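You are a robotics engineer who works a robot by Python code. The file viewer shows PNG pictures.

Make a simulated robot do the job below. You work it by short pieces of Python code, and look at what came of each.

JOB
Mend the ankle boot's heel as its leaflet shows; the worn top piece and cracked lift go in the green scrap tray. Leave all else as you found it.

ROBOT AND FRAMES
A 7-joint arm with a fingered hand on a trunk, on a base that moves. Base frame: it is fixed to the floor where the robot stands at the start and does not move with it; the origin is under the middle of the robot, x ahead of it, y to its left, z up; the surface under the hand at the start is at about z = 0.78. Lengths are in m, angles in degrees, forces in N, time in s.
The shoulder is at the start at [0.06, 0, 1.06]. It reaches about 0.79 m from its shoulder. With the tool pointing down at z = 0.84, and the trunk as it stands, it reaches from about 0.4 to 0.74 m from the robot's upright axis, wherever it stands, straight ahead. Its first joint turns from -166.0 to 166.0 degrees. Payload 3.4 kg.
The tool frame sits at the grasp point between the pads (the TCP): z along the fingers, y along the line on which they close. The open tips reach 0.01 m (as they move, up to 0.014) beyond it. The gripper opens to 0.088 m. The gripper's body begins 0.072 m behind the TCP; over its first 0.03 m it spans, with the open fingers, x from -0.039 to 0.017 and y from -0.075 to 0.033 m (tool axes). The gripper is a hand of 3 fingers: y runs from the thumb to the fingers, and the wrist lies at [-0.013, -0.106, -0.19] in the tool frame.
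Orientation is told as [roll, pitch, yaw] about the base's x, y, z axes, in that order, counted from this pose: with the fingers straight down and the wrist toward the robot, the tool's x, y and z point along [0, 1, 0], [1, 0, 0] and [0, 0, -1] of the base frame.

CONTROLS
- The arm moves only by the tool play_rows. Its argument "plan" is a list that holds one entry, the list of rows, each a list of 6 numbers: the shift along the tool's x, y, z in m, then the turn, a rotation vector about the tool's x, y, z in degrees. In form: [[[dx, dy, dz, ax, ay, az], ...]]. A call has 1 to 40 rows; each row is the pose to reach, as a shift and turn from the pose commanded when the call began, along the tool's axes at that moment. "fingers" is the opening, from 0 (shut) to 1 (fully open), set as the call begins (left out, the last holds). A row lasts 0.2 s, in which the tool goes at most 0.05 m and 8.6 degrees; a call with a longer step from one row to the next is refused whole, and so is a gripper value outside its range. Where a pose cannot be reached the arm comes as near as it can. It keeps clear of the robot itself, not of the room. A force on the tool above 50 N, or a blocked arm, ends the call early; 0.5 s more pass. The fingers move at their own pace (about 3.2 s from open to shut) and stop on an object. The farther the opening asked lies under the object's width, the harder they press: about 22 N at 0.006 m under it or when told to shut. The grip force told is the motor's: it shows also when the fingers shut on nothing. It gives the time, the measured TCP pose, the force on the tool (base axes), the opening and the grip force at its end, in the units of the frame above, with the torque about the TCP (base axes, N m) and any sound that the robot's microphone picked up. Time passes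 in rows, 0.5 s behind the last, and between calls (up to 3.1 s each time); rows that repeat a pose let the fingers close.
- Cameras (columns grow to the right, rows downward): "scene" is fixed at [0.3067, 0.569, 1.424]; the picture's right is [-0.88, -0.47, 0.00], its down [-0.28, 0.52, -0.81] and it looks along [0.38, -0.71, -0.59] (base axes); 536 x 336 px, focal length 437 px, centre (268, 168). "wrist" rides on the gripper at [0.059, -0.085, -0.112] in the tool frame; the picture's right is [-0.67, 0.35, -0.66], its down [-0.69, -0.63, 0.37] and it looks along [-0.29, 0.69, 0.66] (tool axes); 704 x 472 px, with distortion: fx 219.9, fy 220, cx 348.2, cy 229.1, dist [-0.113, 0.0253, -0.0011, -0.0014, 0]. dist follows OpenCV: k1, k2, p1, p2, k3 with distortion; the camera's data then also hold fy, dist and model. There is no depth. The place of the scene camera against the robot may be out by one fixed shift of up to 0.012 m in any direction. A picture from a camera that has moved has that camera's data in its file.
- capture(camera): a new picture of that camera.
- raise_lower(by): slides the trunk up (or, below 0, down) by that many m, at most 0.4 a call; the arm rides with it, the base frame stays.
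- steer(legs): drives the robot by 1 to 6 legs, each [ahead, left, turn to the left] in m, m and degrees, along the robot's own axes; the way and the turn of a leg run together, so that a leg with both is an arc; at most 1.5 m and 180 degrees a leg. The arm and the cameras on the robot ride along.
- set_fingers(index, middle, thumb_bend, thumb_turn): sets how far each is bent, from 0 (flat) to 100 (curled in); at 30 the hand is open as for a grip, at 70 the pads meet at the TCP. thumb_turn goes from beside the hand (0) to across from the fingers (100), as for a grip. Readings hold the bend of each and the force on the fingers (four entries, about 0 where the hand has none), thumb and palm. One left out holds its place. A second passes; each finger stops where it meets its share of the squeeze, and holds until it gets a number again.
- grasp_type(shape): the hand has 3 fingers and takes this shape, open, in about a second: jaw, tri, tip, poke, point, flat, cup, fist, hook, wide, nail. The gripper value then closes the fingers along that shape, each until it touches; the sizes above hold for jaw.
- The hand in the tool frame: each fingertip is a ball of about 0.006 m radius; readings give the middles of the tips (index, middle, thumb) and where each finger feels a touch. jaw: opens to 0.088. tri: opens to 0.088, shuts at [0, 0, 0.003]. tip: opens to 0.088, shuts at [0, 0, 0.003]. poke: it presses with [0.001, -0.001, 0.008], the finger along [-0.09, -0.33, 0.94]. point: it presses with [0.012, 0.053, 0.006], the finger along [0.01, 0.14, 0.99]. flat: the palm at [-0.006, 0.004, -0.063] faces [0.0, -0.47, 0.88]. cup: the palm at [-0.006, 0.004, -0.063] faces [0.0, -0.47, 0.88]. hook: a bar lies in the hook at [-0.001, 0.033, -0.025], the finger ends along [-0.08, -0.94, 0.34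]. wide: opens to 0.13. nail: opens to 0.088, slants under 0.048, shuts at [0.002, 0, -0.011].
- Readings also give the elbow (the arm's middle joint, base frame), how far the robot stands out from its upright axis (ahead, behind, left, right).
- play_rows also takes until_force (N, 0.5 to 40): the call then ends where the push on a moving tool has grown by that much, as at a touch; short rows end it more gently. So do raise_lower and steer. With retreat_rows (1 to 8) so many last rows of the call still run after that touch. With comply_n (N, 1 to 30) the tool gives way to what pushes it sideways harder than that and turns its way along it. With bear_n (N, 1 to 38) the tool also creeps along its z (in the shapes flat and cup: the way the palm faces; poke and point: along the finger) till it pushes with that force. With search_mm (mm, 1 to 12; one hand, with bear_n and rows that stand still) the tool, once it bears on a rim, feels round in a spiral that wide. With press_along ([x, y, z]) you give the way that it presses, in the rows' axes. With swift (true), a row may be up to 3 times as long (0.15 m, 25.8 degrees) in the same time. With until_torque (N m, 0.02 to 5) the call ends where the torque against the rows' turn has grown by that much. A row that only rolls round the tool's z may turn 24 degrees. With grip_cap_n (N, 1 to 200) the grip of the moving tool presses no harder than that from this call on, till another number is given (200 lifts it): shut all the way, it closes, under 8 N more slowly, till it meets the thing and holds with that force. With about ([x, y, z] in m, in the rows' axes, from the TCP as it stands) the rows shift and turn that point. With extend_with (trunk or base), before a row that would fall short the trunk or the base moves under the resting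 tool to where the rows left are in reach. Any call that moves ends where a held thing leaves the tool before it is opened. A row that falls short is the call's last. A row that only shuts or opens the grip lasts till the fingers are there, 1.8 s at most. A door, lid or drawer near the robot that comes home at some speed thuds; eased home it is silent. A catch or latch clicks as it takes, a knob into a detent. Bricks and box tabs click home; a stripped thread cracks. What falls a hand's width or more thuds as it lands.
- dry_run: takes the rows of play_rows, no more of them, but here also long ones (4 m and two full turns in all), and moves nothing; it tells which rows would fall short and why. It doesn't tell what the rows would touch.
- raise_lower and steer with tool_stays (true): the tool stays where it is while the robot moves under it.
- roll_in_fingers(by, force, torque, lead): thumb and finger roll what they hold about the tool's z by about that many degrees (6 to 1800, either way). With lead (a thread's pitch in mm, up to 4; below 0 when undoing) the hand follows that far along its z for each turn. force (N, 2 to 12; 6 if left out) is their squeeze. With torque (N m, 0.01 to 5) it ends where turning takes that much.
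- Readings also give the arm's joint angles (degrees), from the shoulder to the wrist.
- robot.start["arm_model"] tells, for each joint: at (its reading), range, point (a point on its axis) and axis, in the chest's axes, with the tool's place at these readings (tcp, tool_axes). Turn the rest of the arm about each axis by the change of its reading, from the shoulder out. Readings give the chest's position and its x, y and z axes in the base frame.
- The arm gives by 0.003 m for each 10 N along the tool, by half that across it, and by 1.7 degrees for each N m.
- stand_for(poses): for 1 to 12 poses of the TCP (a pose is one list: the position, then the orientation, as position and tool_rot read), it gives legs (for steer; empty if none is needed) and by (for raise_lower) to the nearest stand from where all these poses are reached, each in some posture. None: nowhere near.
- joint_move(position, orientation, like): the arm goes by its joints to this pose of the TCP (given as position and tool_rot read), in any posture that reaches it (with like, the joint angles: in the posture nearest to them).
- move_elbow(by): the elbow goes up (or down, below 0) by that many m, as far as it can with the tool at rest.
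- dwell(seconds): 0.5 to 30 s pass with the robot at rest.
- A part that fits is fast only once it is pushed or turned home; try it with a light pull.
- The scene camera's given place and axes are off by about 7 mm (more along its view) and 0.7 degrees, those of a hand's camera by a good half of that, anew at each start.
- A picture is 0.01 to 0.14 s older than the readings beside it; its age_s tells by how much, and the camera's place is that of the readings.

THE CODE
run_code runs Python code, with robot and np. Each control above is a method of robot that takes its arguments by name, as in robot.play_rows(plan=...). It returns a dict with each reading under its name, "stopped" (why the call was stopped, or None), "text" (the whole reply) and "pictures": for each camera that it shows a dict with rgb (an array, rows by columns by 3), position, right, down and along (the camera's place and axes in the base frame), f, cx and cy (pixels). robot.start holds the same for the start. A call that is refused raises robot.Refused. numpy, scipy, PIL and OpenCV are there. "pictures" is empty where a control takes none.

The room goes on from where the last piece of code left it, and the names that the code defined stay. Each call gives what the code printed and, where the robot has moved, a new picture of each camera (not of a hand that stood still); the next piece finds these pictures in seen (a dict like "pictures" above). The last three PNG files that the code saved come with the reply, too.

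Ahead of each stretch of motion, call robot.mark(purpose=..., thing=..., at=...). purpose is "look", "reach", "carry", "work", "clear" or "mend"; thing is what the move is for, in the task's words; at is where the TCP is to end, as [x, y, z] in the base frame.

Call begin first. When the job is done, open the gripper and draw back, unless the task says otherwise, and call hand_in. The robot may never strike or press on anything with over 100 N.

Request:
begin()

```text
The code runs in /workdir/runs/start0.
t: 0.0
position: [0.4395, -0.0689, 1.1163]
tool_rot: [0.0, 0.0, 0.0]
force: [-0.9, 0.0, 0.0]
ft_torque: [-0.01, -0.05, 0.02]
grip_width: 0.0878
grip_force: 0.0
shape: jaw
bend: [30.0, 30.0, 30.0, 97.0]
finger forces: [0.0, 0.1, 0.0, 0.0, 0.0, 0.0]
fingertips: [[0.0049, 0.0492, 0.0018], [-0.0089, 0.0498, 0.0026], [0.0001, -0.0495, 0.0021]]
joint angles: [6.8, -13.3, -8.5, 111.9, 10.4, 45.9, -20.6]
elbow: [0.0327, -0.0016, 1.3191]
trunk travel left (down, up): [-0.533, 0.057]
robot x, y, heading: [0.0026, 0.0012, -0.0]
stands out: [0.503, 0.245, 0.237, 0.237]
chest position: [-0.0011, -0.0, 1.0586]
chest axes: [[1.0, 0.0, 0.0006], [0.0, 1.0, -0.0004], [-0.0006, 0.0004, 1.0]]
at 0 s; pictures: scene, wrist
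```

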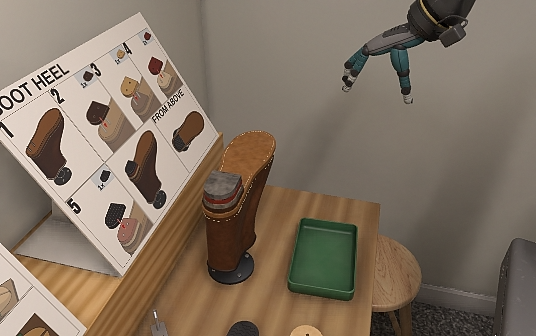

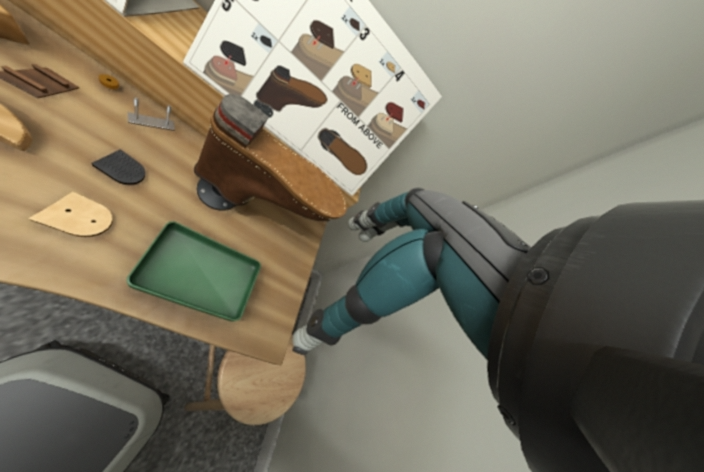

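```python
from PIL import Image
import cv2, os
print(robot.start.keys())
for k,v in robot.start['pictures'].items():
    print(k,{a:(b if a!='rgb' else b.shape) for a,b in v.items()})
print(robot.start['arm_model'])
def up(img,box,s,name):
    im=Image.fromarray(img).crop(box); im=im.resize((int(im.width*s),int(im.height*s)),Image.LANCZOS); im.save(name)
sc=robot.start['pictures']['scene']; wr=robot.start['pictures']['wrist']
up(sc['rgb'],(0,0,536,336),3,'a.png')
up(sc['rgb'],(0,0,240,290),5,'b.png')
up(wr['rgb'],(0,0,460,340),3.4,'c.png')
print(os.listdir('.'))
```

```text
dict_keys(['stopped', 'text', 't', 'position', 'tool_rot', 'force', 'ft_torque', 'grip_width', 'grip_force', 'shape', 'bend', 'finger forces', 'fingertips', 'joint angles', 'elbow', 'trunk travel left (down, up)', 'robot x, y, heading', 'stands out', 'chest position', 'chest axes', 'pictures', 'arm_model'])
scene {'position': array([0.3067, 0.569 , 1.424 ]), 'right': array([-0.8822, -0.471 ,  0.    ]), 'down': array([-0.2767,  0.5183, -0.8092]), 'along': array([ 0.3811, -0.7138, -0.5875]), 'f': 436.9, 'cx': 268.0, 'cy': 168.0, 'age_s': 0.071, 'rgb': (336, 536, 3)}
wrist {'position': array([ 0.3523, -0.0111,  1.2303]), 'right': array([ 0.3496, -0.6693,  0.6557]), 'down': array([-0.629 , -0.6863, -0.3652]), 'along': array([ 0.6944, -0.2848, -0.6608]), 'f': 219.9, 'cx': 348.2, 'cy': 229.1, 'fy': 220.0, 'dist': array([-0.113 ,  0.0253, -0.0011, -0.0014,  0.    ]), 'model': 'radial', 'age_s': 0.037, 'rgb': (472, 704, 3)}
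{'at': [6.8, -13.34, -8.51, 111.92, 10.37, 45.88, -20.58], 'range': [[-164.0, 164.0], [-84.0, 118.0], [-147.0, 147.0], [2.0, 147.0], [-164.0, 164.0], [-115.0, 115.0], [-172.0, 172.0]], 'point': [[0.0605, -0.0004, -0.1532], [0.0606, -0.0005, 0.0003], [0.0428, 0.0016, 0.0763], [0.0333, -0.0024, 0.2615], [0.133, -0.03, 0.2802], [0.3348, -0.0832, 0.2481], [0.3769, -0.0832, 0.1921]], 'axis': [[-0.0006, 0.0004, -1.0], [0.1184, 0.993, 0.0004], [-0.2285, 0.0269, 0.9732], [0.2602, 0.9649, 0.0344], [0.9556, -0.2522, -0.1522], [0.2808, 0.9361, 0.2117], [0.6013, 0.0003, -0.799]], 'slides': [False, False, False, False, False, False, False], 'tcp': [0.4406, -0.0705, 0.0582], 'tool_axes': [[0.0, 1.0, 0.0004], [1.0, 0.0, -0.0006], [-0.0006, 0.0004, -1.0]]}
['now.json', '.link', '.new', 'a.png', '.mark', 'c.png', '.shown', 'printed.txt', 'pics', 'b.png']
at 0 s; pictures: a.png, b.png, c.png
```

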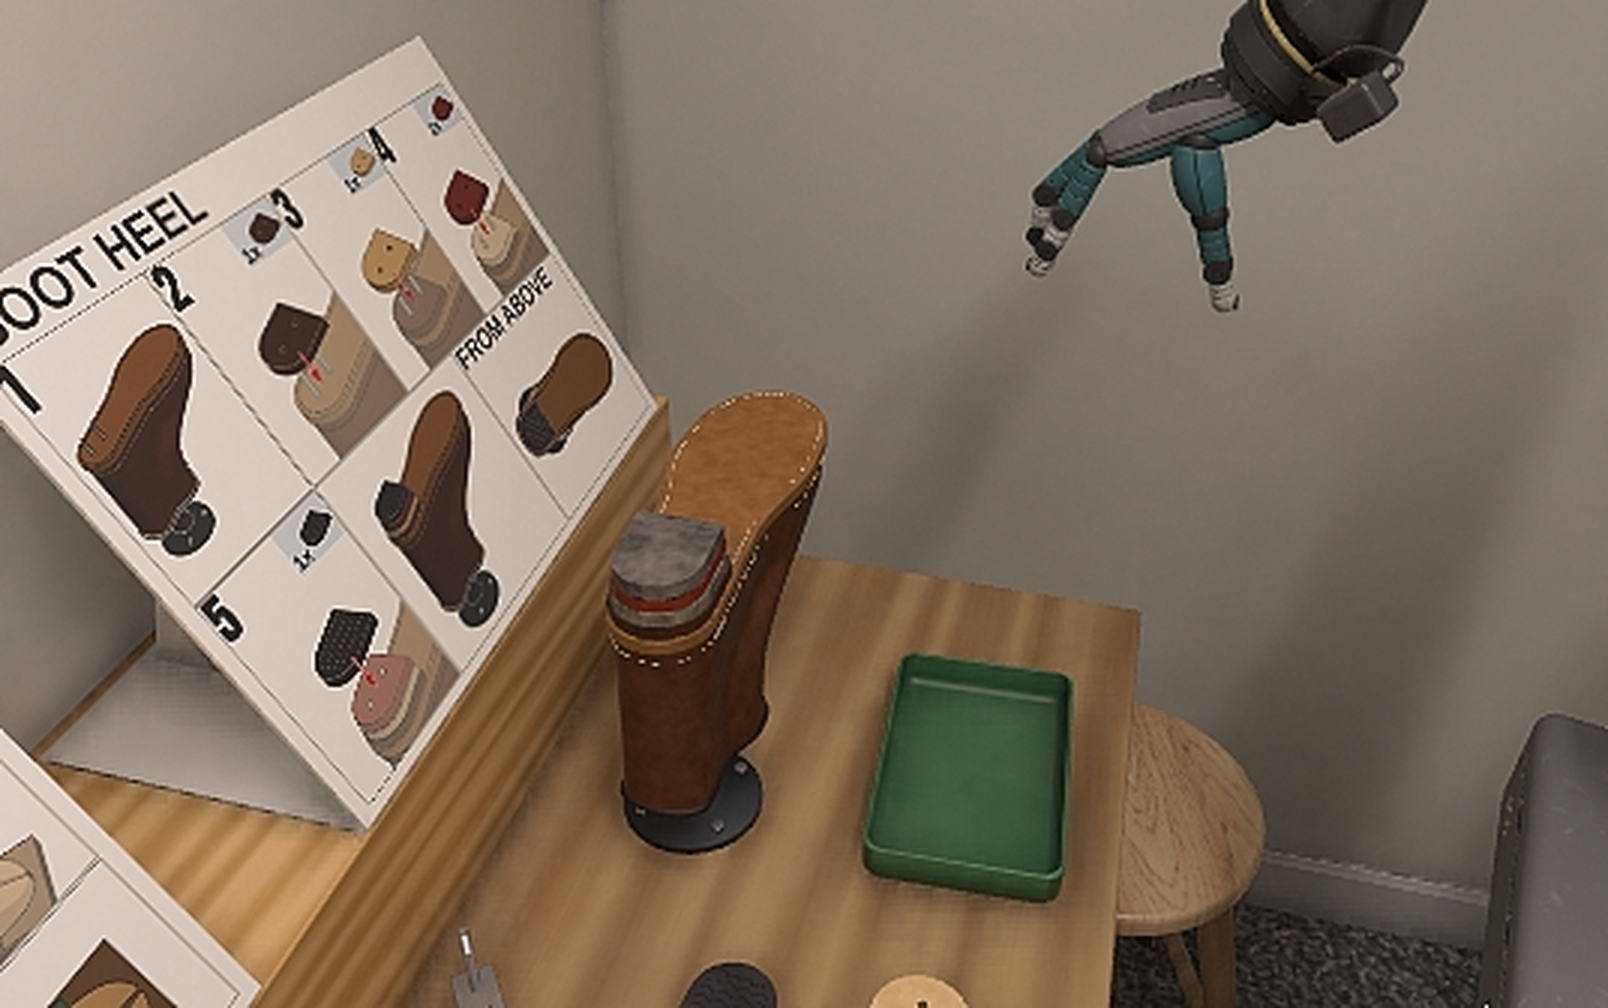

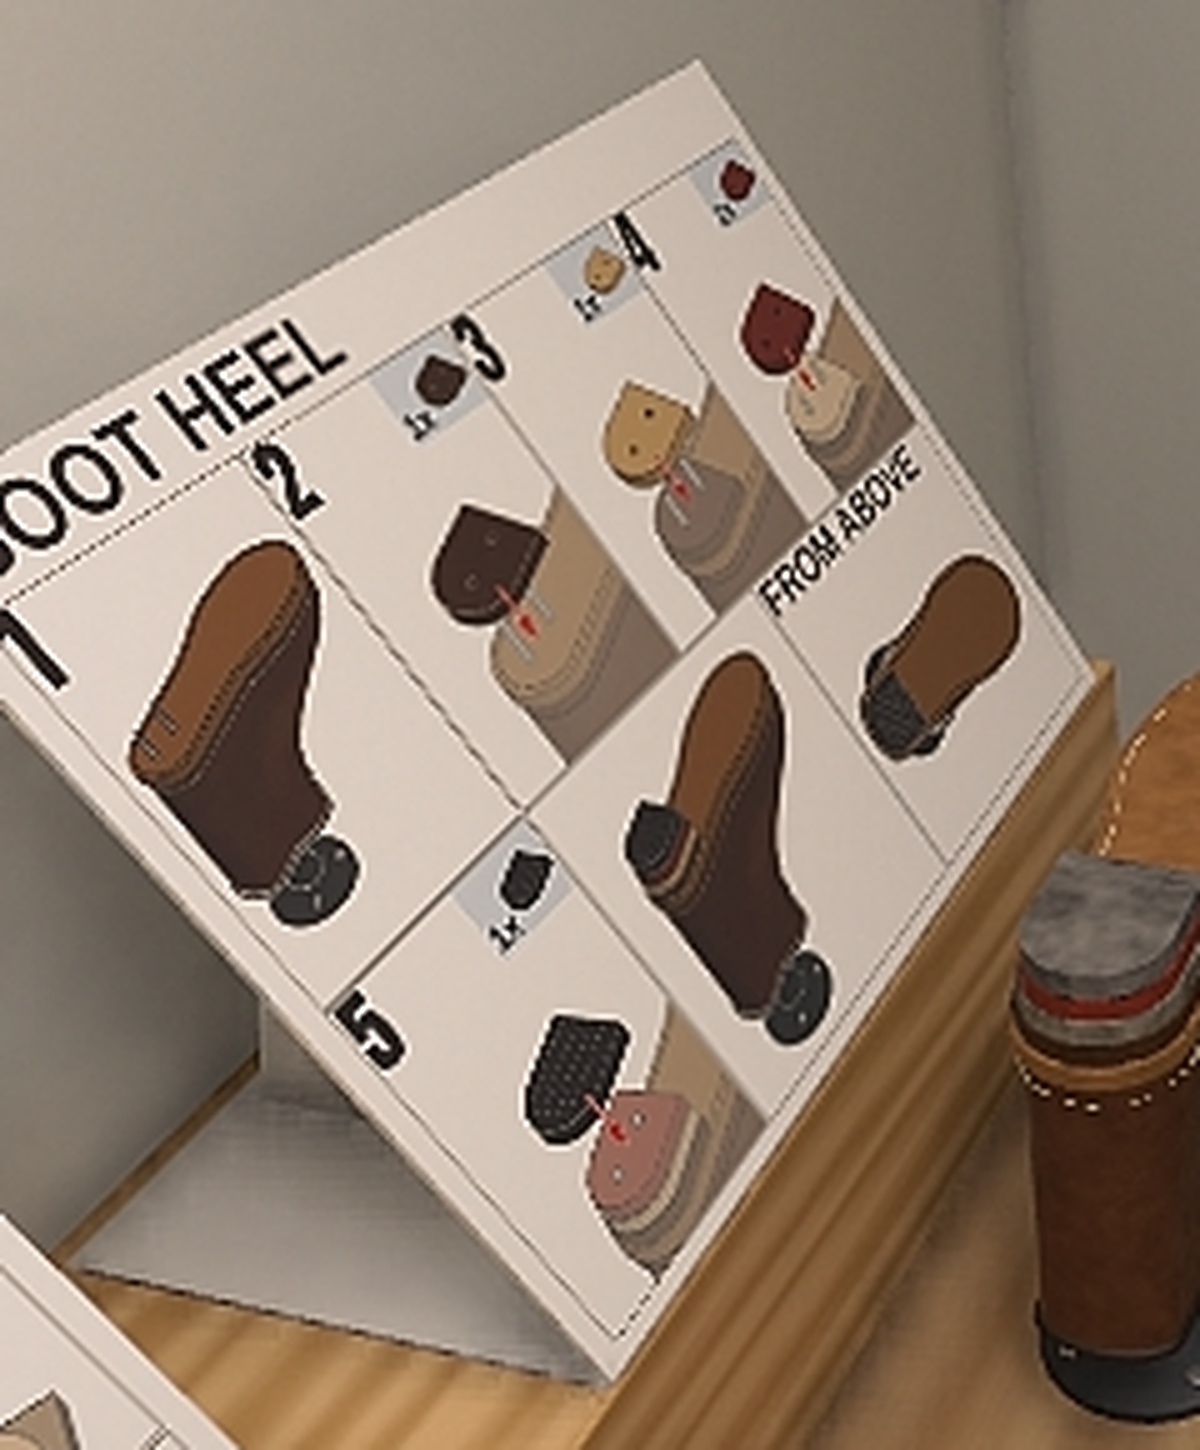

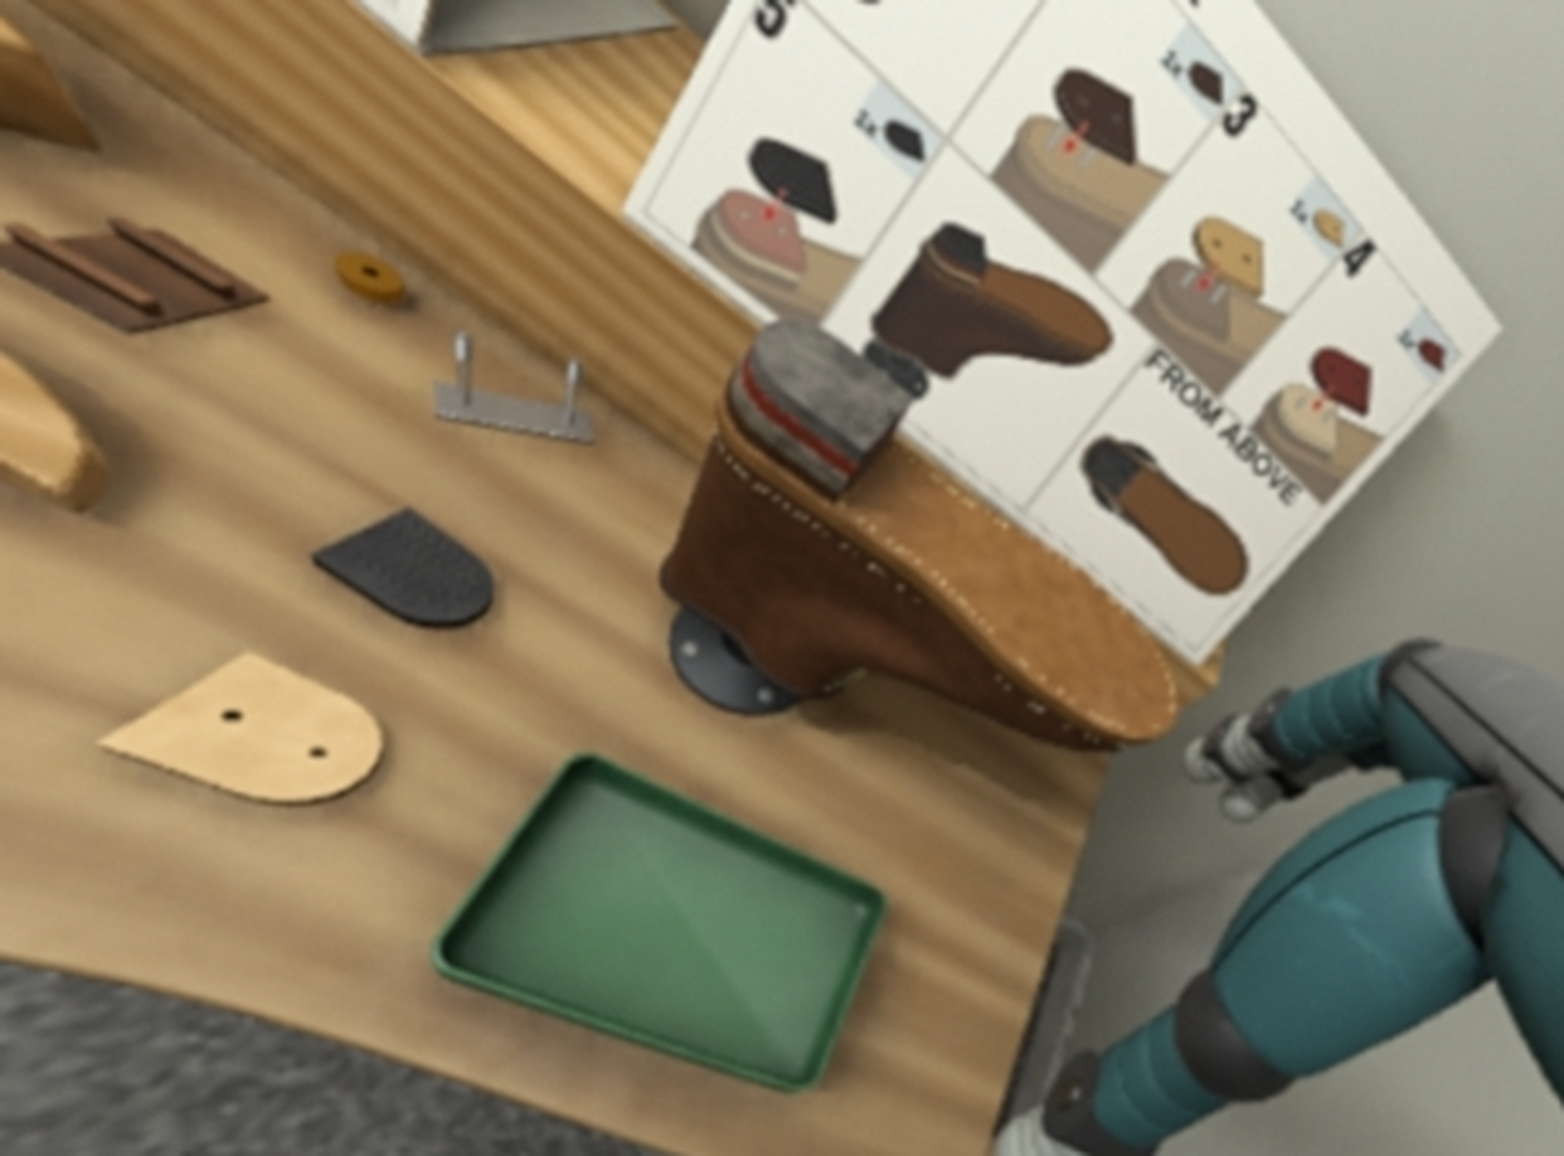

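```python
from scipy.spatial.transform import Rotation as Rot
from scipy.optimize import least_squares
np.set_printoptions(precision=4,suppress=True,linewidth=160)
def camK(c):
    return np.array([[c['f'],0,c['cx']],[0,c.get('fy',c['f']),c['cy']],[0,0,1.]]), np.array(c.get('dist',np.zeros(5)),float)
def camR(c):
    M=np.array([c['right'],c['down'],c['along']],float)
    u,s,vt=np.linalg.svd(M); return u@vt
def proj(c,P):
    P=np.atleast_2d(np.array(P,float)); K,d=camK(c)
    q=(P-c['position'])@camR(c).T
    x=q[:,0]/q[:,2]; y=q[:,1]/q[:,2]; r2=x*x+y*y
    k=1+d[0]*r2+d[1]*r2*r2+d[4]*r2**3
    xd=x*k+2*d[2]*x*y+d[3]*(r2+2*x*x); yd=y*k+d[2]*(r2+2*y*y)+2*d[3]*x*y
    out=np.stack([K[0,0]*xd+K[0,2],K[1,1]*yd+K[1,2]],1)
    out[q[:,2]<=0]=-1e4
    return out
def ray(c,uv):
    K,d=camK(c)
    p=cv2.undistortPointsIter(np.array(uv,float).reshape(-1,1,2),K,d,None,None,(cv2.TERM_CRITERIA_COUNT|cv2.TERM_CRITERIA_EPS,100,1e-10)).reshape(-1,2) if hasattr(cv2,'undistortPointsIter') else None
    if p is None:
        uv=np.array(uv,float).reshape(-1,2); xd=(uv[:,0]-K[0,2])/K[0,0]; yd=(uv[:,1]-K[1,2])/K[1,1]; x=xd.copy(); y=yd.copy()
        for i in range(100):
            r2=x*x+y*y; k=1+d[0]*r2+d[1]*r2*r2
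            x=(xd-(2*d[2]*x*y+d[3]*(r2+2*x*x)))/k; y=(yd-(d[2]*(r2+2*y*y)+2*d[3]*x*y))/k
        p=np.stack([x,y],1)
    v=np.c_[p,np.ones(len(p))]@camR(c); v/=np.linalg.norm(v,axis=1)[:,None]
    return v if len(v)>1 else v[0]
def onz(c,uv,z):
    v=np.atleast_2d(ray(c,uv)); t=(z-c['position'][2])/v[:,2]; P=c['position']+v*t[:,None]
    return P if len(P)>1 else P[0]
def tri(*obs):
    A=np.zeros((3,3));b=np.zeros(3)
    for c,uv in obs:
        v=ray(c,uv); M=np.eye(3)-np.outer(v,v); A+=M; b+=M@c['position']
    P=np.linalg.solve(A,b)
    return P,[np.round(proj(c,P)[0]-uv,1) for c,uv in obs]
def ortho(c,z,xr,yr,res=0.0005,name=None,grid=0.02,img=None):
    # picture: up = +x, left = +y
    xs=np.arange(xr[1],xr[0],-res); ys=np.arange(yr[1],yr[0],-res)
    X,Y=np.meshgrid(xs,ys,indexing='ij'); P=np.stack([X.ravel(),Y.ravel(),np.full(X.size,z)],1)
    uv=proj(c,P).reshape(len(xs),len(ys),2).astype(np.float32)
    o=cv2.remap(c['rgb'] if img is None else img,uv[...,0],uv[...,1],cv2.INTER_CUBIC)
    if grid:
        o=np.ascontiguousarray(o); ov=o.copy()
        for x in np.arange(np.ceil(xr[0]/grid)*grid,xr[1],grid):
            r=int(round((xr[1]-x)/res)); cv2.line(ov,(0,r),(len(ys),r),(0,255,255),1); cv2.putText(o,'%.3f'%x,(2,r-2),0,0.4,(0,0,255),1);cv2.putText(ov,'%.3f'%x,(2,r-2),0,0.4,(0,0,255),1)
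        for y in np.arange(np.ceil(yr[0]/grid)*grid,yr[1],grid):
            r=int(round((yr[1]-y)/res)); cv2.line(ov,(r,0),(r,len(xs)),(0,255,255),1); cv2.putText(o,'%.3f'%y,(r+2,12),0,0.4,(0,0,255),1);cv2.putText(ov,'%.3f'%y,(r+2,12),0,0.4,(0,0,255),1)
        o=cv2.addWeighted(o,0.75,ov,0.25,0)
    if name: Image.fromarray(o).save(name)
    return o
print('table corner',tri((sc,(1140/3,611/3)),(wr,(283,364))))
print('tan hole',tri((sc,(922/3,1005/3)),(wr,(318/3.4,751/3.4))))
print('heel corner near',tri((sc,(724/3,523/3)),(wr,(866/3.4,445/3.4))))
print('heel corner far',tri((sc,(640/3,511/3)),(wr,(912/3.4,395/3.4))))
print('pin top',tri((sc,(463/3,932/3)),(wr,(574/3.4,362/3.4))))
print('leaflet corner',tri((sc,(420/3,37/3)),(wr,(1502/3.4,328/3.4))))
print('leaflet corner',tri((sc,(367/3,828/3)),(wr,(624/3.4,212/3.4))))
print('leaflet corner',tri((sc,(657/3,408/3)),(wr,(1198/3.4,664/3.4))))
ortho(wr,0.78,(0.3,0.85),(-0.25,0.6),0.0006,'a.png',0.05)
ortho(sc,0.78,(0.3,0.85),(-0.25,0.6),0.0006,'b.png',0.05)
r=robot.capture(camera='scene'); print(r.keys(), r['text'])
```

```text
table corner (array([ 0.4342, -0.232 ,  0.7627]), [array([2.6, 1. ]), array([ 1.6, -3. ])])
tan hole (array([0.4381, 0.1724, 0.7857]), [array([4.4, 2.4]), array([ 5.3, -3.5])])
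heel corner near (array([0.6093, 0.0888, 0.9954]), [array([1.6, 2.4]), array([ 2.7, -1.8])])
heel corner far (array([0.6563, 0.1006, 0.9947]), [array([1.4, 2.5]), array([ 2.5, -1.6])])
pin top (array([0.6597, 0.2782, 0.8315]), [array([3.3, 3.6]), array([ 3.4, -2.1])])
leaflet corner (array([ 0.9365, -0.0801,  1.1694]), [array([ 0. , -0.4]), array([-0.3,  0.1])])
leaflet corner (array([0.6923, 0.2939, 0.9124]), [array([2.8, 3.7]), array([ 3.3, -2. ])])
leaflet corner (array([ 0.7979, -0.1184,  0.9023]), [array([0.4, 0.9]), array([ 0.8, -0.4])])
dict_keys(['stopped', 'text', 'taken', 'pictures']) taken
at 0 s; pictures: a.png, b.png
```

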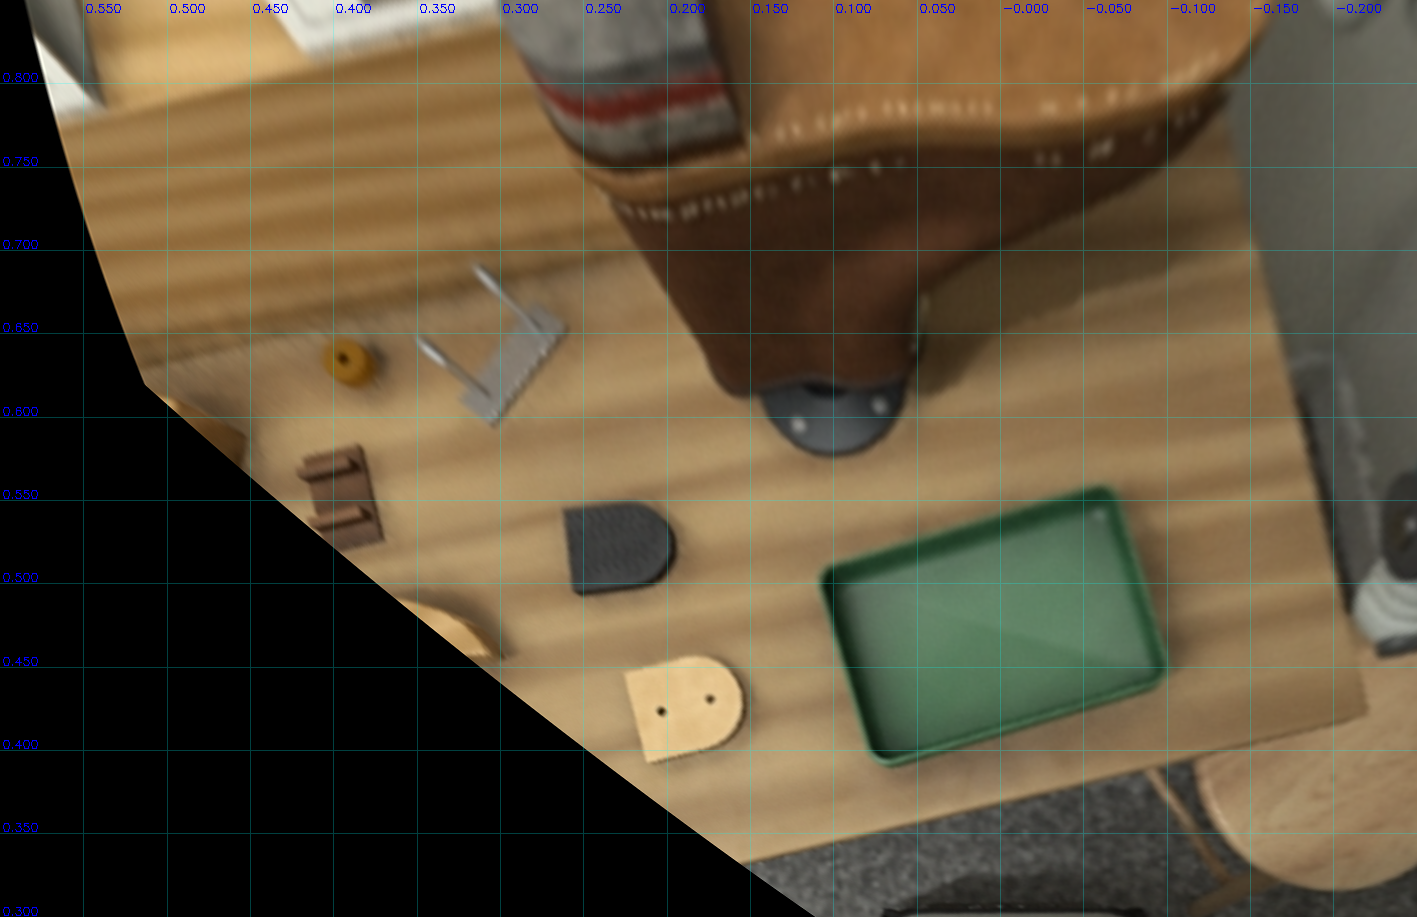

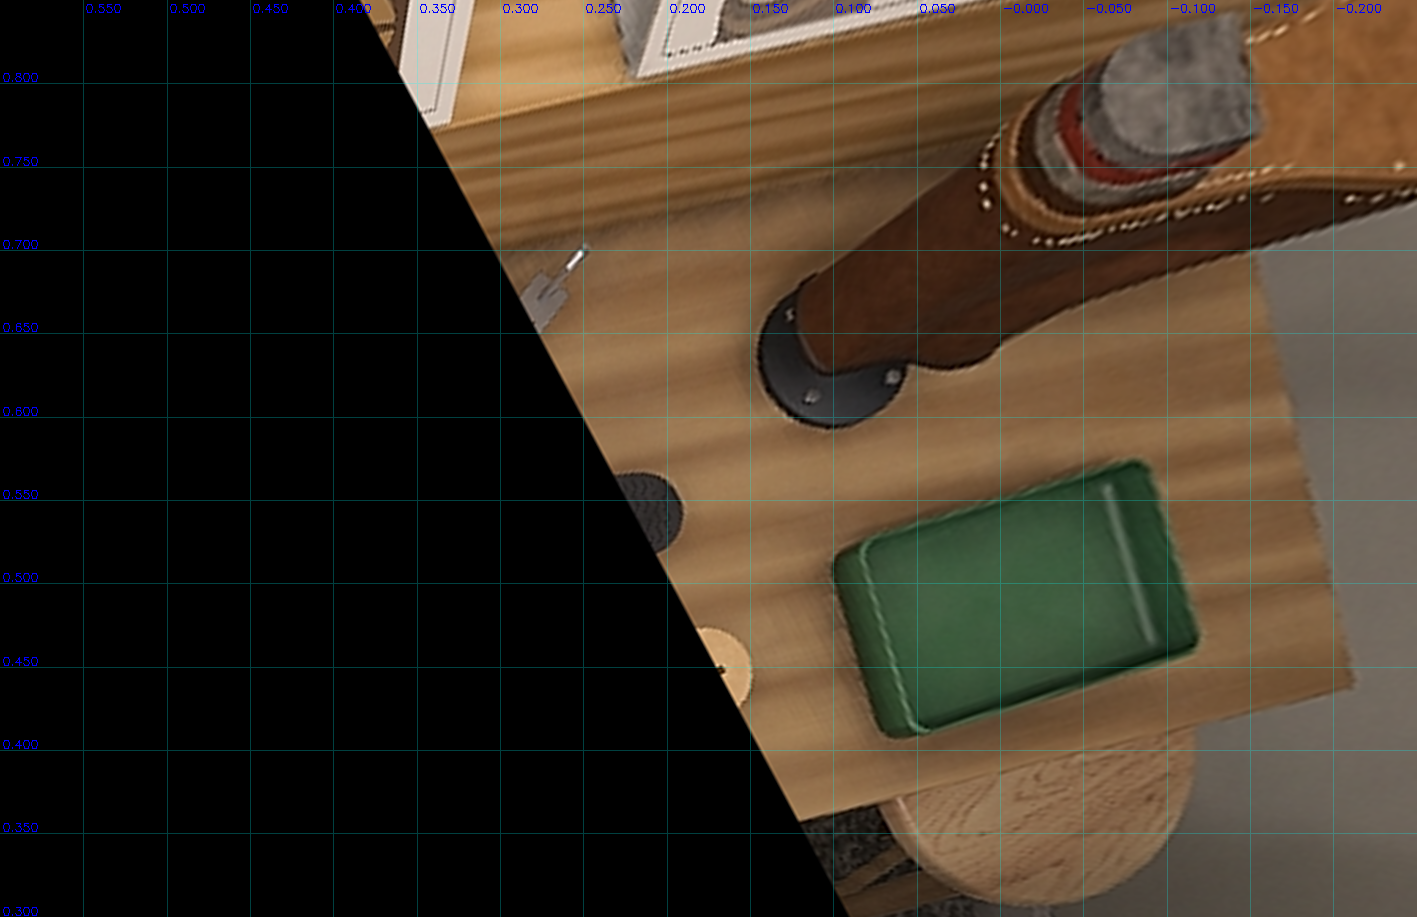

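```python
def cap(cam,n=6):
    acc=None
    for i in range(n):
        c=robot.capture(camera=cam)['pictures'][cam]
        acc=c['rgb'].astype(float) if acc is None else acc+c['rgb']
    c=dict(c); c['fl']=(acc/n).astype(np.float32); c['rgb']=np.clip(acc/n+.5,0,255).astype(np.uint8); return c
import time; t0=time.time()
S0=cap('scene',8); W0=cap('wrist',8); print(time.time()-t0)
def zoom(c,box,s,name=None,pts=None,lines=None,step=10,gain=1.0):
    img=c['fl'] if 'fl' in c else c['rgb'].astype(np.float32)
    x0,y0,x1,y1=box
    U,V=np.meshgrid(x0+np.arange(int((x1-x0)*s))/s,y0+np.arange(int((y1-y0)*s))/s)
    o=np.clip(cv2.remap(img,U.astype(np.float32),V.astype(np.float32),cv2.INTER_CUBIC)*gain,0,255).astype(np.uint8)
    for u in range(int(np.ceil(x0/step)*step),int(x1),step):
        X=int((u-x0)*s); cv2.line(o,(X,0),(X,8),(0,255,255),1); cv2.putText(o,str(u),(X+2,20),0,0.45,(0,255,255),1)
    for v in range(int(np.ceil(y0/step)*step),int(y1),step):
        Y=int((v-y0)*s); cv2.line(o,(0,Y),(8,Y),(0,255,255),1); cv2.putText(o,str(v),(10,Y+4),0,0.45,(0,255,255),1)
    if pts is not None:
        for p in pts:
            cv2.drawMarker(o,(int(round((p[0]-x0)*s)),int(round((p[1]-y0)*s))),(255,0,255),cv2.MARKER_CROSS,10,1)
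    if lines is not None:
        for L in lines:
            q=((np.array(L)-[x0,y0])*s*16).astype(np.int32); cv2.polylines(o,[q],False,(0,255,0),1,cv2.LINE_AA,4)
    if name: Image.fromarray(o).save(name)
    return o
R0=np.array([[0,1,0],[1,0,0],[0,0,-1.]]).T
def Rtool(rpy): return Rot.from_euler('xyz',rpy,degrees=True).as_matrix()@R0
def tipsW(r): return np.array(r['position'])+np.array(r['fingertips'])@Rtool(r['tool_rot']).T
st=robot.start
zoom(S0,(185,120,295,235),10,'a.png',gain=1.3)
zoom(W0,(190,70,400,370),4,'b.png',pts=proj(W0,tipsW(st)))
zoom(S0,(320,0,480,120),8,'c.png',pts=proj(S0,tipsW(st)))
print(np.abs(S0['fl']-sc['rgb']).mean(),np.abs(W0['fl']-wr['rgb']).mean())
```

```text
8.022610187530518
0.6471324 4.541652
at 0 s; pictures: a.png, b.png, c.png
```

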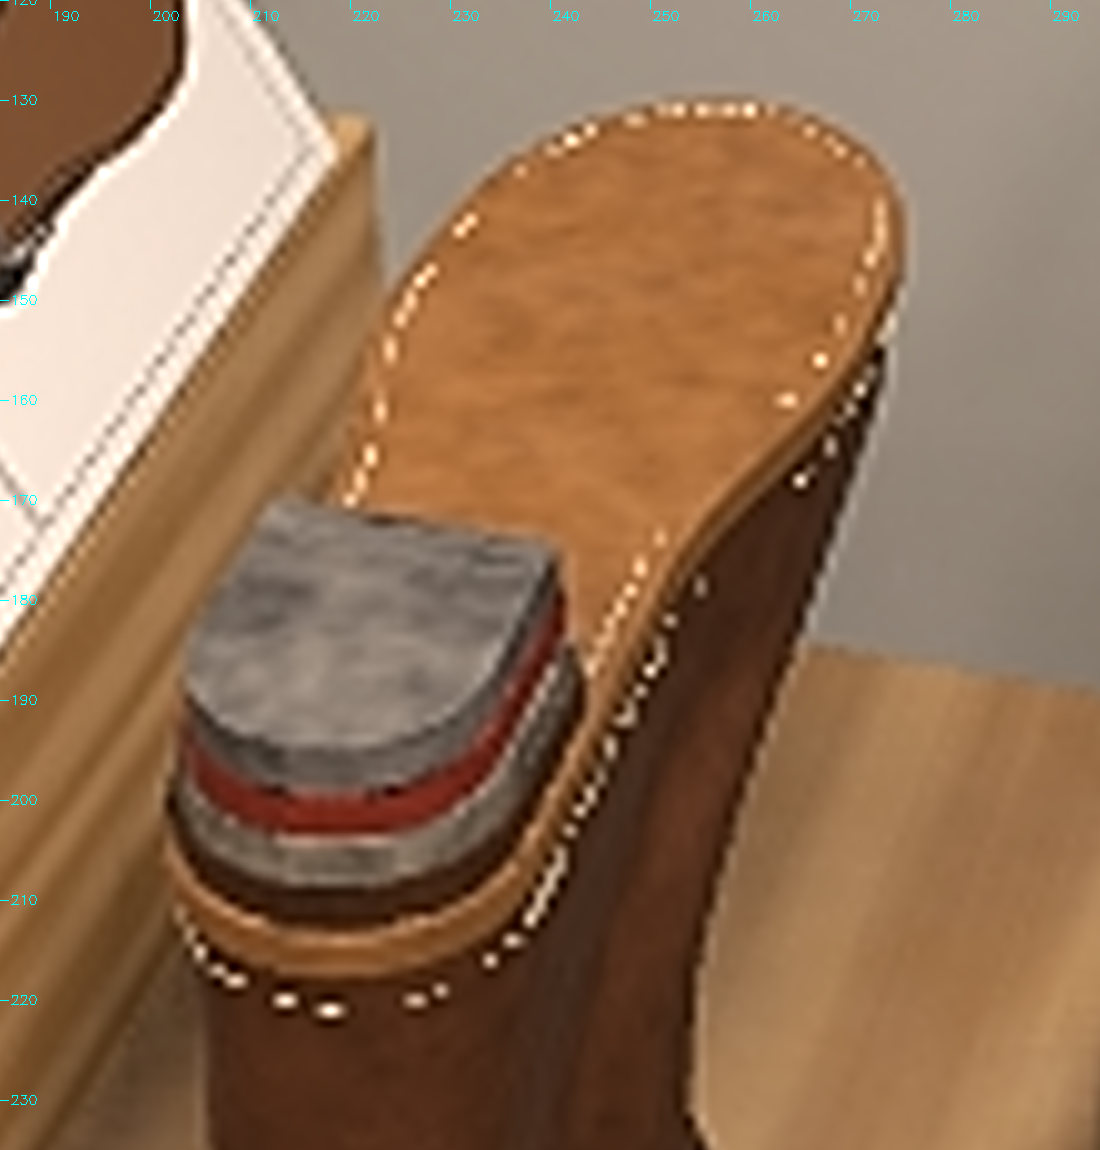

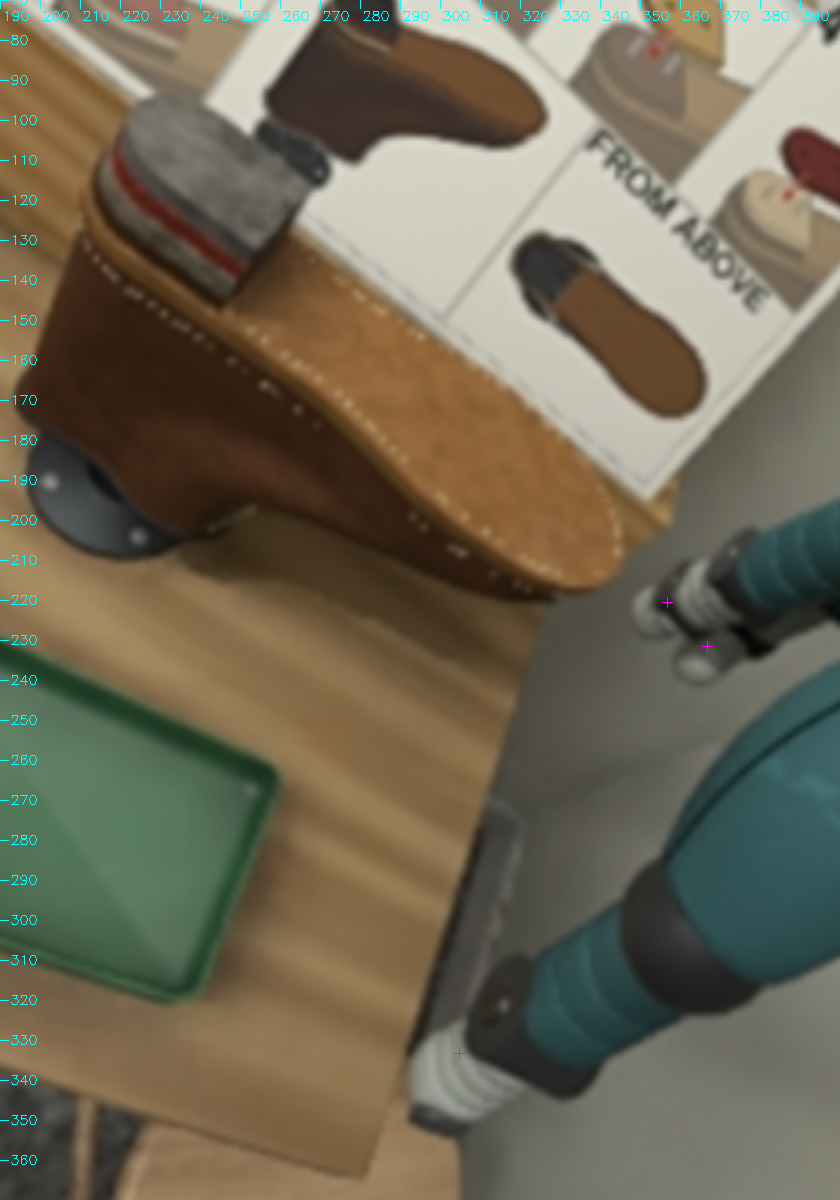

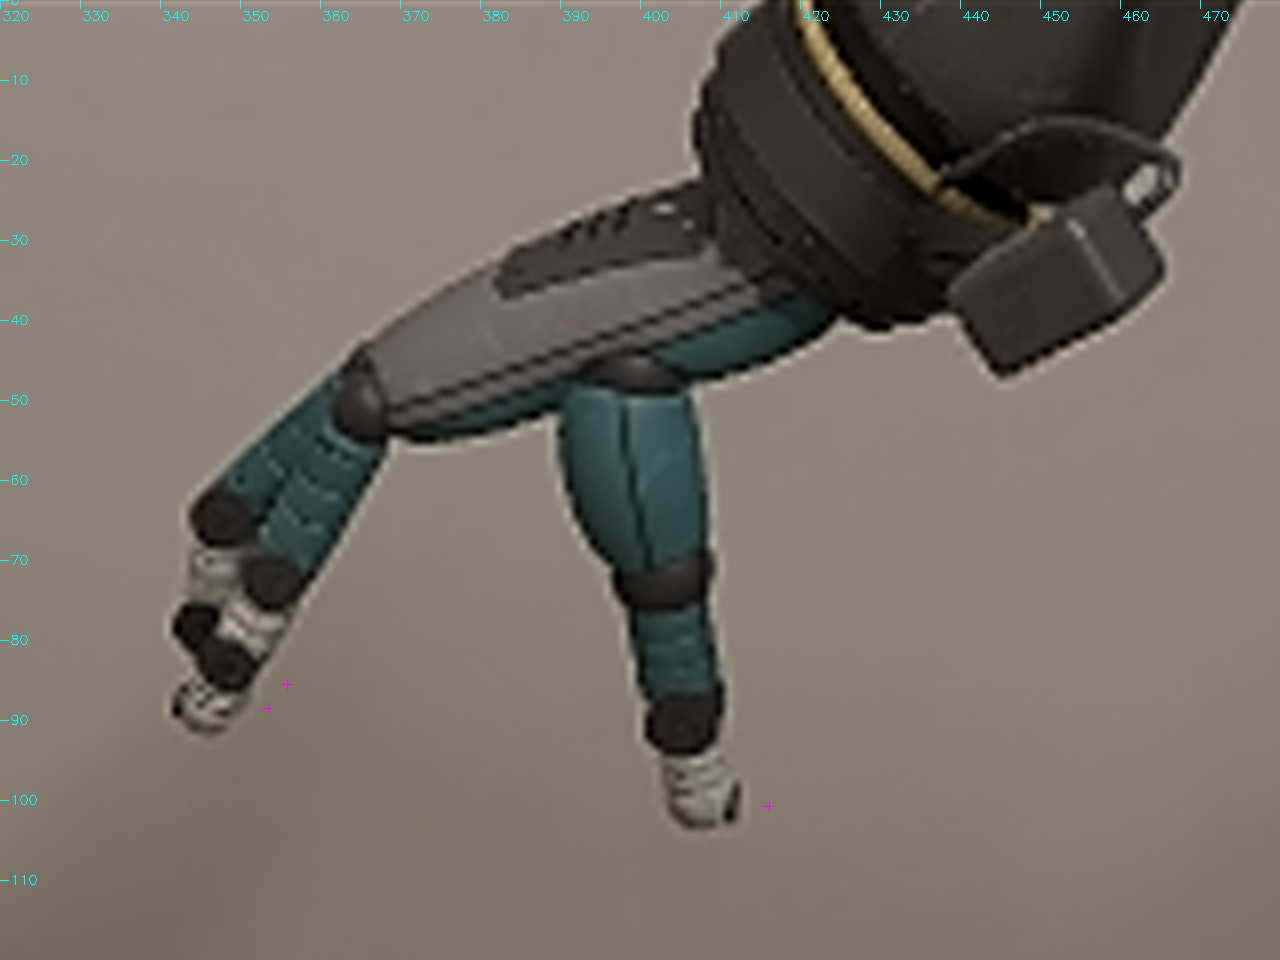

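```python
AM=robot.start['arm_model']; Q0=np.array(AM['at']); RNG=np.array(AM['range']); PT=np.array(AM['point']); AX=np.array(AM['axis']); AX/=np.linalg.norm(AX,axis=1)[:,None]
def fk(q):
    R=np.eye(3); t=np.zeros(3); pts=[]
    for i in range(7):
        pts.append(R@PT[i]+t)
        Ri=Rot.from_rotvec(AX[i]*np.radians(q[i]-Q0[i])).as_matrix()
        t=t+R@(PT[i]-Ri@PT[i]); R=R@Ri
    return R@np.array(AM['tcp'])+t, R@np.array(AM['tool_axes']).T, np.array(pts)
def ik(p,Rw,q,chest,head=0):
    Rc=Rot.from_euler('z',head,degrees=True).as_matrix()
    pl=Rc.T@(np.array(p)-chest); Rl=Rc.T@Rw; q=np.clip(q,RNG[:,0]+.01,RNG[:,1]-.01)
    def f(x):
        a,b,_=fk(x); return np.r_[(a-pl)*1000,np.degrees(Rot.from_matrix(b@Rl.T).as_rotvec())*3,(x-q)*0.02]
    s=least_squares(f,q,bounds=(RNG[:,0],RNG[:,1])); return s.x,np.linalg.norm(s.fun[:6]),fk(s.x)[2]@Rc.T+chest
poses=[[0.62,0.125,0.99,0,0,103],[0.62,0.125,1.05,0,0,103],[0.48,0.0,0.80,0,0,60],[0.43,0.19,0.79,0,0,-77],[0.525,0.23,0.79,0,0,-85]]
print(robot.stand_for(poses=poses)['text'])
for p in poses+[[0.62,0.125,1.0,0,0,13],[0.62,0.125,1.0,0,0,-77]]: print(p,robot.stand_for(poses=[p])['text'])
for z in (0.0,0.2,0.3,0.4): print(z,onz(W0,[(160,400),(60,350),(0,362)],z),onz(S0,[(513,240),(497,330)],z))
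for z in (0.4,0.45,0.5): print('stool',z,onz(W0,[(219,385),(262,425),(305,380)],z),onz(S0,[(421,275),(385,311)],z))
print('stool foot',onz(W0,[(187,405)],0))
for chest,head in [((0.06,0.03,1.0586),13),((0.08,0.02,1.0586),13)]:
    q=Q0.copy(); prev=np.array([0.44+chest[0],0.03,1.116,13])
    print(chest)
    for tgt in [[0.62,0.125,1.05,103],[0.62,0.125,0.98,103],[0.48,0,0.8,103],[0.48,0,0.8,13],[0.43,0.19,0.79,-77],[0.525,0.23,0.79,-85],[0.5,0.2,1.03,0],[0.62,0.125,1.03,103]]:
        tgt=np.array(tgt)
        for s in np.linspace(0,1,12)[1:]:
            c=prev+(tgt-prev)*s; q,e,pts=ik(c[:3],Rtool([0,0,c[3]]),q,np.array(chest),head)
        prev=tgt; print(tgt,np.round(q),round(e,1),'elbow',pts[3],'wrist',pts[5])
```

```text
legs: [[0.15, 0.075, 0.0]]
by: 0.0
[0.62, 0.125, 0.99, 0, 0, 103] legs: [[0.15, 0.075, 0.0]]
by: 0.0
[0.62, 0.125, 1.05, 0, 0, 103] legs: [[0.15, 0.075, 0.0]]
by: 0.0
[0.48, 0.0, 0.8, 0, 0, 60] legs: []
by: 0.0
[0.43, 0.19, 0.79, 0, 0, -77] legs: []
by: 0.0
[0.525, 0.23, 0.79, 0, 0, -85] legs: [[0.075, 0.075, 0.0]]
by: 0.0
[0.62, 0.125, 1.0, 0, 0, 13] legs: [[0.075, 0.0, 0.0]]
by: 0.0
[0.62, 0.125, 1.0, 0, 0, -77] legs: [[0.15, 0.075, 0.0]]
by: 0.0
0.0 [[ 0.2004 -0.1959  0.    ]
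 [ 0.2074  0.1726  0.    ]
 [ 0.154   0.2396  0.    ]] [[-0.0077 -1.194   0.    ]
 [ 0.0117 -0.664   0.    ]]
0.2 [[ 0.2251 -0.1658  0.2   ]
 [ 0.2309  0.1428  0.2   ]
 [ 0.1863  0.1989  0.2   ]] [[ 0.0364 -0.9464  0.2   ]
 [ 0.0531 -0.4908  0.2   ]]
0.3 [[ 0.2374 -0.1508  0.3   ]
 [ 0.2427  0.1278  0.3   ]
 [ 0.2024  0.1785  0.3   ]] [[ 0.0585 -0.8226  0.3   ]
 [ 0.0739 -0.4042  0.3   ]]
0.4 [[ 0.2498 -0.1358  0.4   ]
 [ 0.2545  0.1129  0.4   ]
 [ 0.2185  0.1581  0.4   ]] [[ 0.0806 -0.6988  0.4   ]
 [ 0.0946 -0.3176  0.4   ]]
stool 0.4 [[ 0.3399 -0.2473  0.4   ]
 [ 0.3021 -0.4395  0.4   ]
 [ 0.4801 -0.5155  0.4   ]] [[ 0.3125 -0.4108  0.4   ]
 [ 0.3719 -0.2363  0.4   ]]
stool 0.45 [[ 0.3406 -0.2331  0.45  ]
 [ 0.3051 -0.4137  0.45  ]
 [ 0.4724 -0.4851  0.45  ]] [[ 0.3122 -0.363   0.45  ]
 [ 0.3688 -0.197   0.45  ]]
stool 0.5 [[ 0.3414 -0.2188  0.5   ]
 [ 0.3081 -0.3879  0.5   ]
 [ 0.4647 -0.4548  0.5   ]] [[ 0.3119 -0.3152  0.5   ]
 [ 0.3656 -0.1576  0.5   ]]
stool foot [ 0.223 -0.295  0.   ]
(0.06, 0.03, 1.0586)
[  0.62    0.125   1.05  103.   ] [  13.   53.   -6.   33.   41.  103. -101.] 0.0 elbow [0.3487 0.0398 1.1865] wrist [0.6561 0.0246 1.2398]
[  0.62    0.125   0.98  103.   ] [  12.   52.   -7.   49.   41.   92. -110.] 0.0 elbow [0.3452 0.0435 1.1927] wrist [0.6562 0.0246 1.1698]
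[  0.48   0.     0.8  103.  ] [  25.   46.  -10.   98.   41.   67. -150.] 0.0 elbow [ 0.3232 -0.0061  1.2167] wrist [ 0.5162 -0.1004  0.9898]
[ 0.48  0.    0.8  13.  ] [  21.   27.   -9.  136.  128.   26. -153.] 0.0 elbow [0.2652 0.017  1.2756] wrist [ 0.3796 -0.0362  0.9898]
[  0.43   0.19   0.79 -77.  ] [-55.  44. -29. 112. 164. -48. -47.] 0.0 elbow [0.211  0.225  1.2246] wrist [0.3939 0.2903 0.9798]
[  0.525   0.23    0.79  -85.   ] [-37.  59. -19.  78. 164. -67. -49.] 0.0 elbow [0.2812 0.2193 1.1671] wrist [0.5032 0.3344 0.9798]
[0.5  0.2  1.03 0.  ] [ -40.   -5.  -25.  119.  147.  -36. -130.] 0.0 elbow [0.1365 0.0422 1.321 ] wrist [0.3941 0.1873 1.2198]
[  0.62    0.125   1.03  103.   ] [-150.  -56. -138.   39.    3.   94.  -93.] 0.0 elbow [ 0.3472 -0.0013  1.1813] wrist [0.6561 0.0246 1.2198]
(0.08, 0.02, 1.0586)
[  0.62    0.125   1.05  103.   ] [  11.   44.   -7.   49.   40.   97. -105.] 0.0 elbow [0.3445 0.0374 1.2226] wrist [0.6562 0.0246 1.2398]
[  0.62    0.125   0.98  103.   ] [  10.   45.   -7.   60.   40.   87. -112.] 0.0 elbow [0.3479 0.0394 1.2182] wrist [0.6562 0.0246 1.1698]
[  0.48   0.     0.8  103.  ] [  24.   42.  -10.  104.   42.   64. -152.] 0.0 elbow [ 0.3349 -0.0115  1.2282] wrist [ 0.5162 -0.1004  0.9898]
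[ 0.48  0.    0.8  13.  ] [  20.   25.   -9.  141.  134.   28. -158.] 0.0 elbow [0.2773 0.0111 1.2812] wrist [ 0.3796 -0.0362  0.9898]
[  0.43   0.19   0.79 -77.  ] [-57.  43. -28. 114. 164. -49. -44.] 0.0 elbow [0.221  0.2157 1.2291] wrist [0.3939 0.2903 0.9798]
[  0.525   0.23    0.79  -85.   ] [-40.  57. -18.  81. 164. -66. -46.] 0.0 elbow [0.2909 0.2136 1.1747] wrist [0.5032 0.3344 0.9798]
[0.5  0.2  1.03 0.  ] [ -45.   -8.  -25.  122.  143.  -38. -123.] 0.0 elbow [0.1493 0.0216 1.3211] wrist [0.3941 0.1873 1.2198]
[  0.62    0.125   1.03  103.   ] [-146.  -50. -137.   53.    6.   88.  -93.] 0.1 elbow [ 0.3475 -0.0229  1.2086] wrist [0.6561 0.0246 1.2198]
at 0 s; pictures: scene, wrist
```

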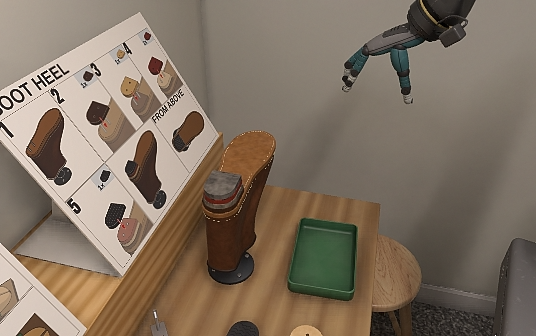

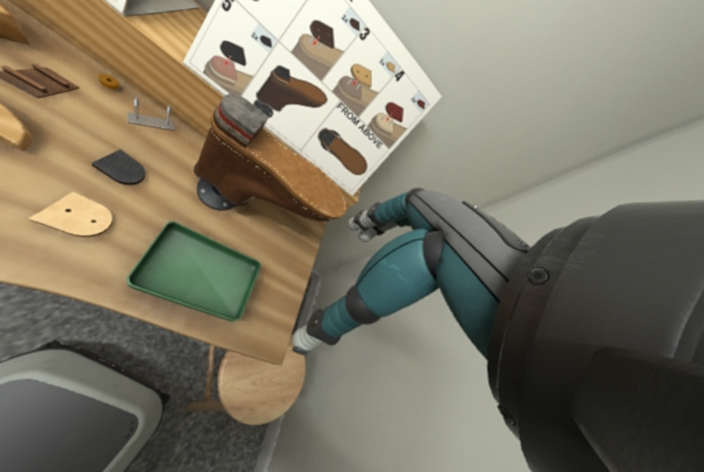

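```python
robot.mark(purpose='reach',thing='worn top piece',at=[0.53,0.07,1.116])
r=robot.steer(legs=[[0.09,0.03,13]])
print(r['text'])
V=[]
def addview(r,c=None,n=5):
    c=cap('wrist',n) if c is None else c
    c['tp']=np.array(r['position']); c['tr']=np.array(r['tool_rot']); c['tips']=np.array(r['fingertips']); c['F']=np.array(r['force']); V.append(c)
    Rw=Rtool(c['tr']); print('view',len(V)-1,'cam in tool',Rw.T@(c['position']-c['tp']),Rw.T@c['along'],Rw.T@c['right'])
    return c
addview(robot.start,W0); addview(r); S1=cap('scene',3); S1['tips']=tipsW(r); S0['tips']=tipsW(robot.start)
```

```text
t: 1.3
position: [0.5279, 0.0706, 1.118]
tool_rot: [-0.1, -0.1, 13.1]
force: [-0.1, 0.2, -0.4]
ft_torque: [0.03, 0.01, 0.01]
grip_width: 0.0877
grip_force: 0.0
shape: jaw
bend: [30.0, 30.0, 30.0, 97.0]
finger forces: [0.1, 0.0, 0.0, 0.1, 0.0, 0.0]
fingertips: [[0.0049, 0.0492, 0.0018], [-0.0089, 0.0498, 0.0026], [0.0001, -0.0495, 0.0021]]
joint angles: [6.8, -13.4, -8.6, 112.0, 10.4, 45.8, -20.6]
elbow: [0.1193, 0.0419, 1.3206]
trunk travel left (down, up): [-0.533, 0.057]
robot x, y, heading: [0.0861, 0.0393, 13.3]
stands out: [0.502, 0.274, 0.279, 0.269]
chest position: [0.085, 0.04, 1.0591]
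chest axes: [[0.974, 0.2267, 0.0013], [-0.2267, 0.974, -0.0003], [-0.0013, 0.0, 1.0]]
view 0 cam in tool [ 0.0578 -0.0872 -0.114 ] [-0.2848  0.6944  0.6608] [-0.6693  0.3496 -0.6557]
view 1 cam in tool [ 0.0584 -0.0848 -0.1128] [-0.2856  0.6941  0.6607] [-0.6701  0.3483 -0.6555]
at 1 s; pictures: scene, wrist
```

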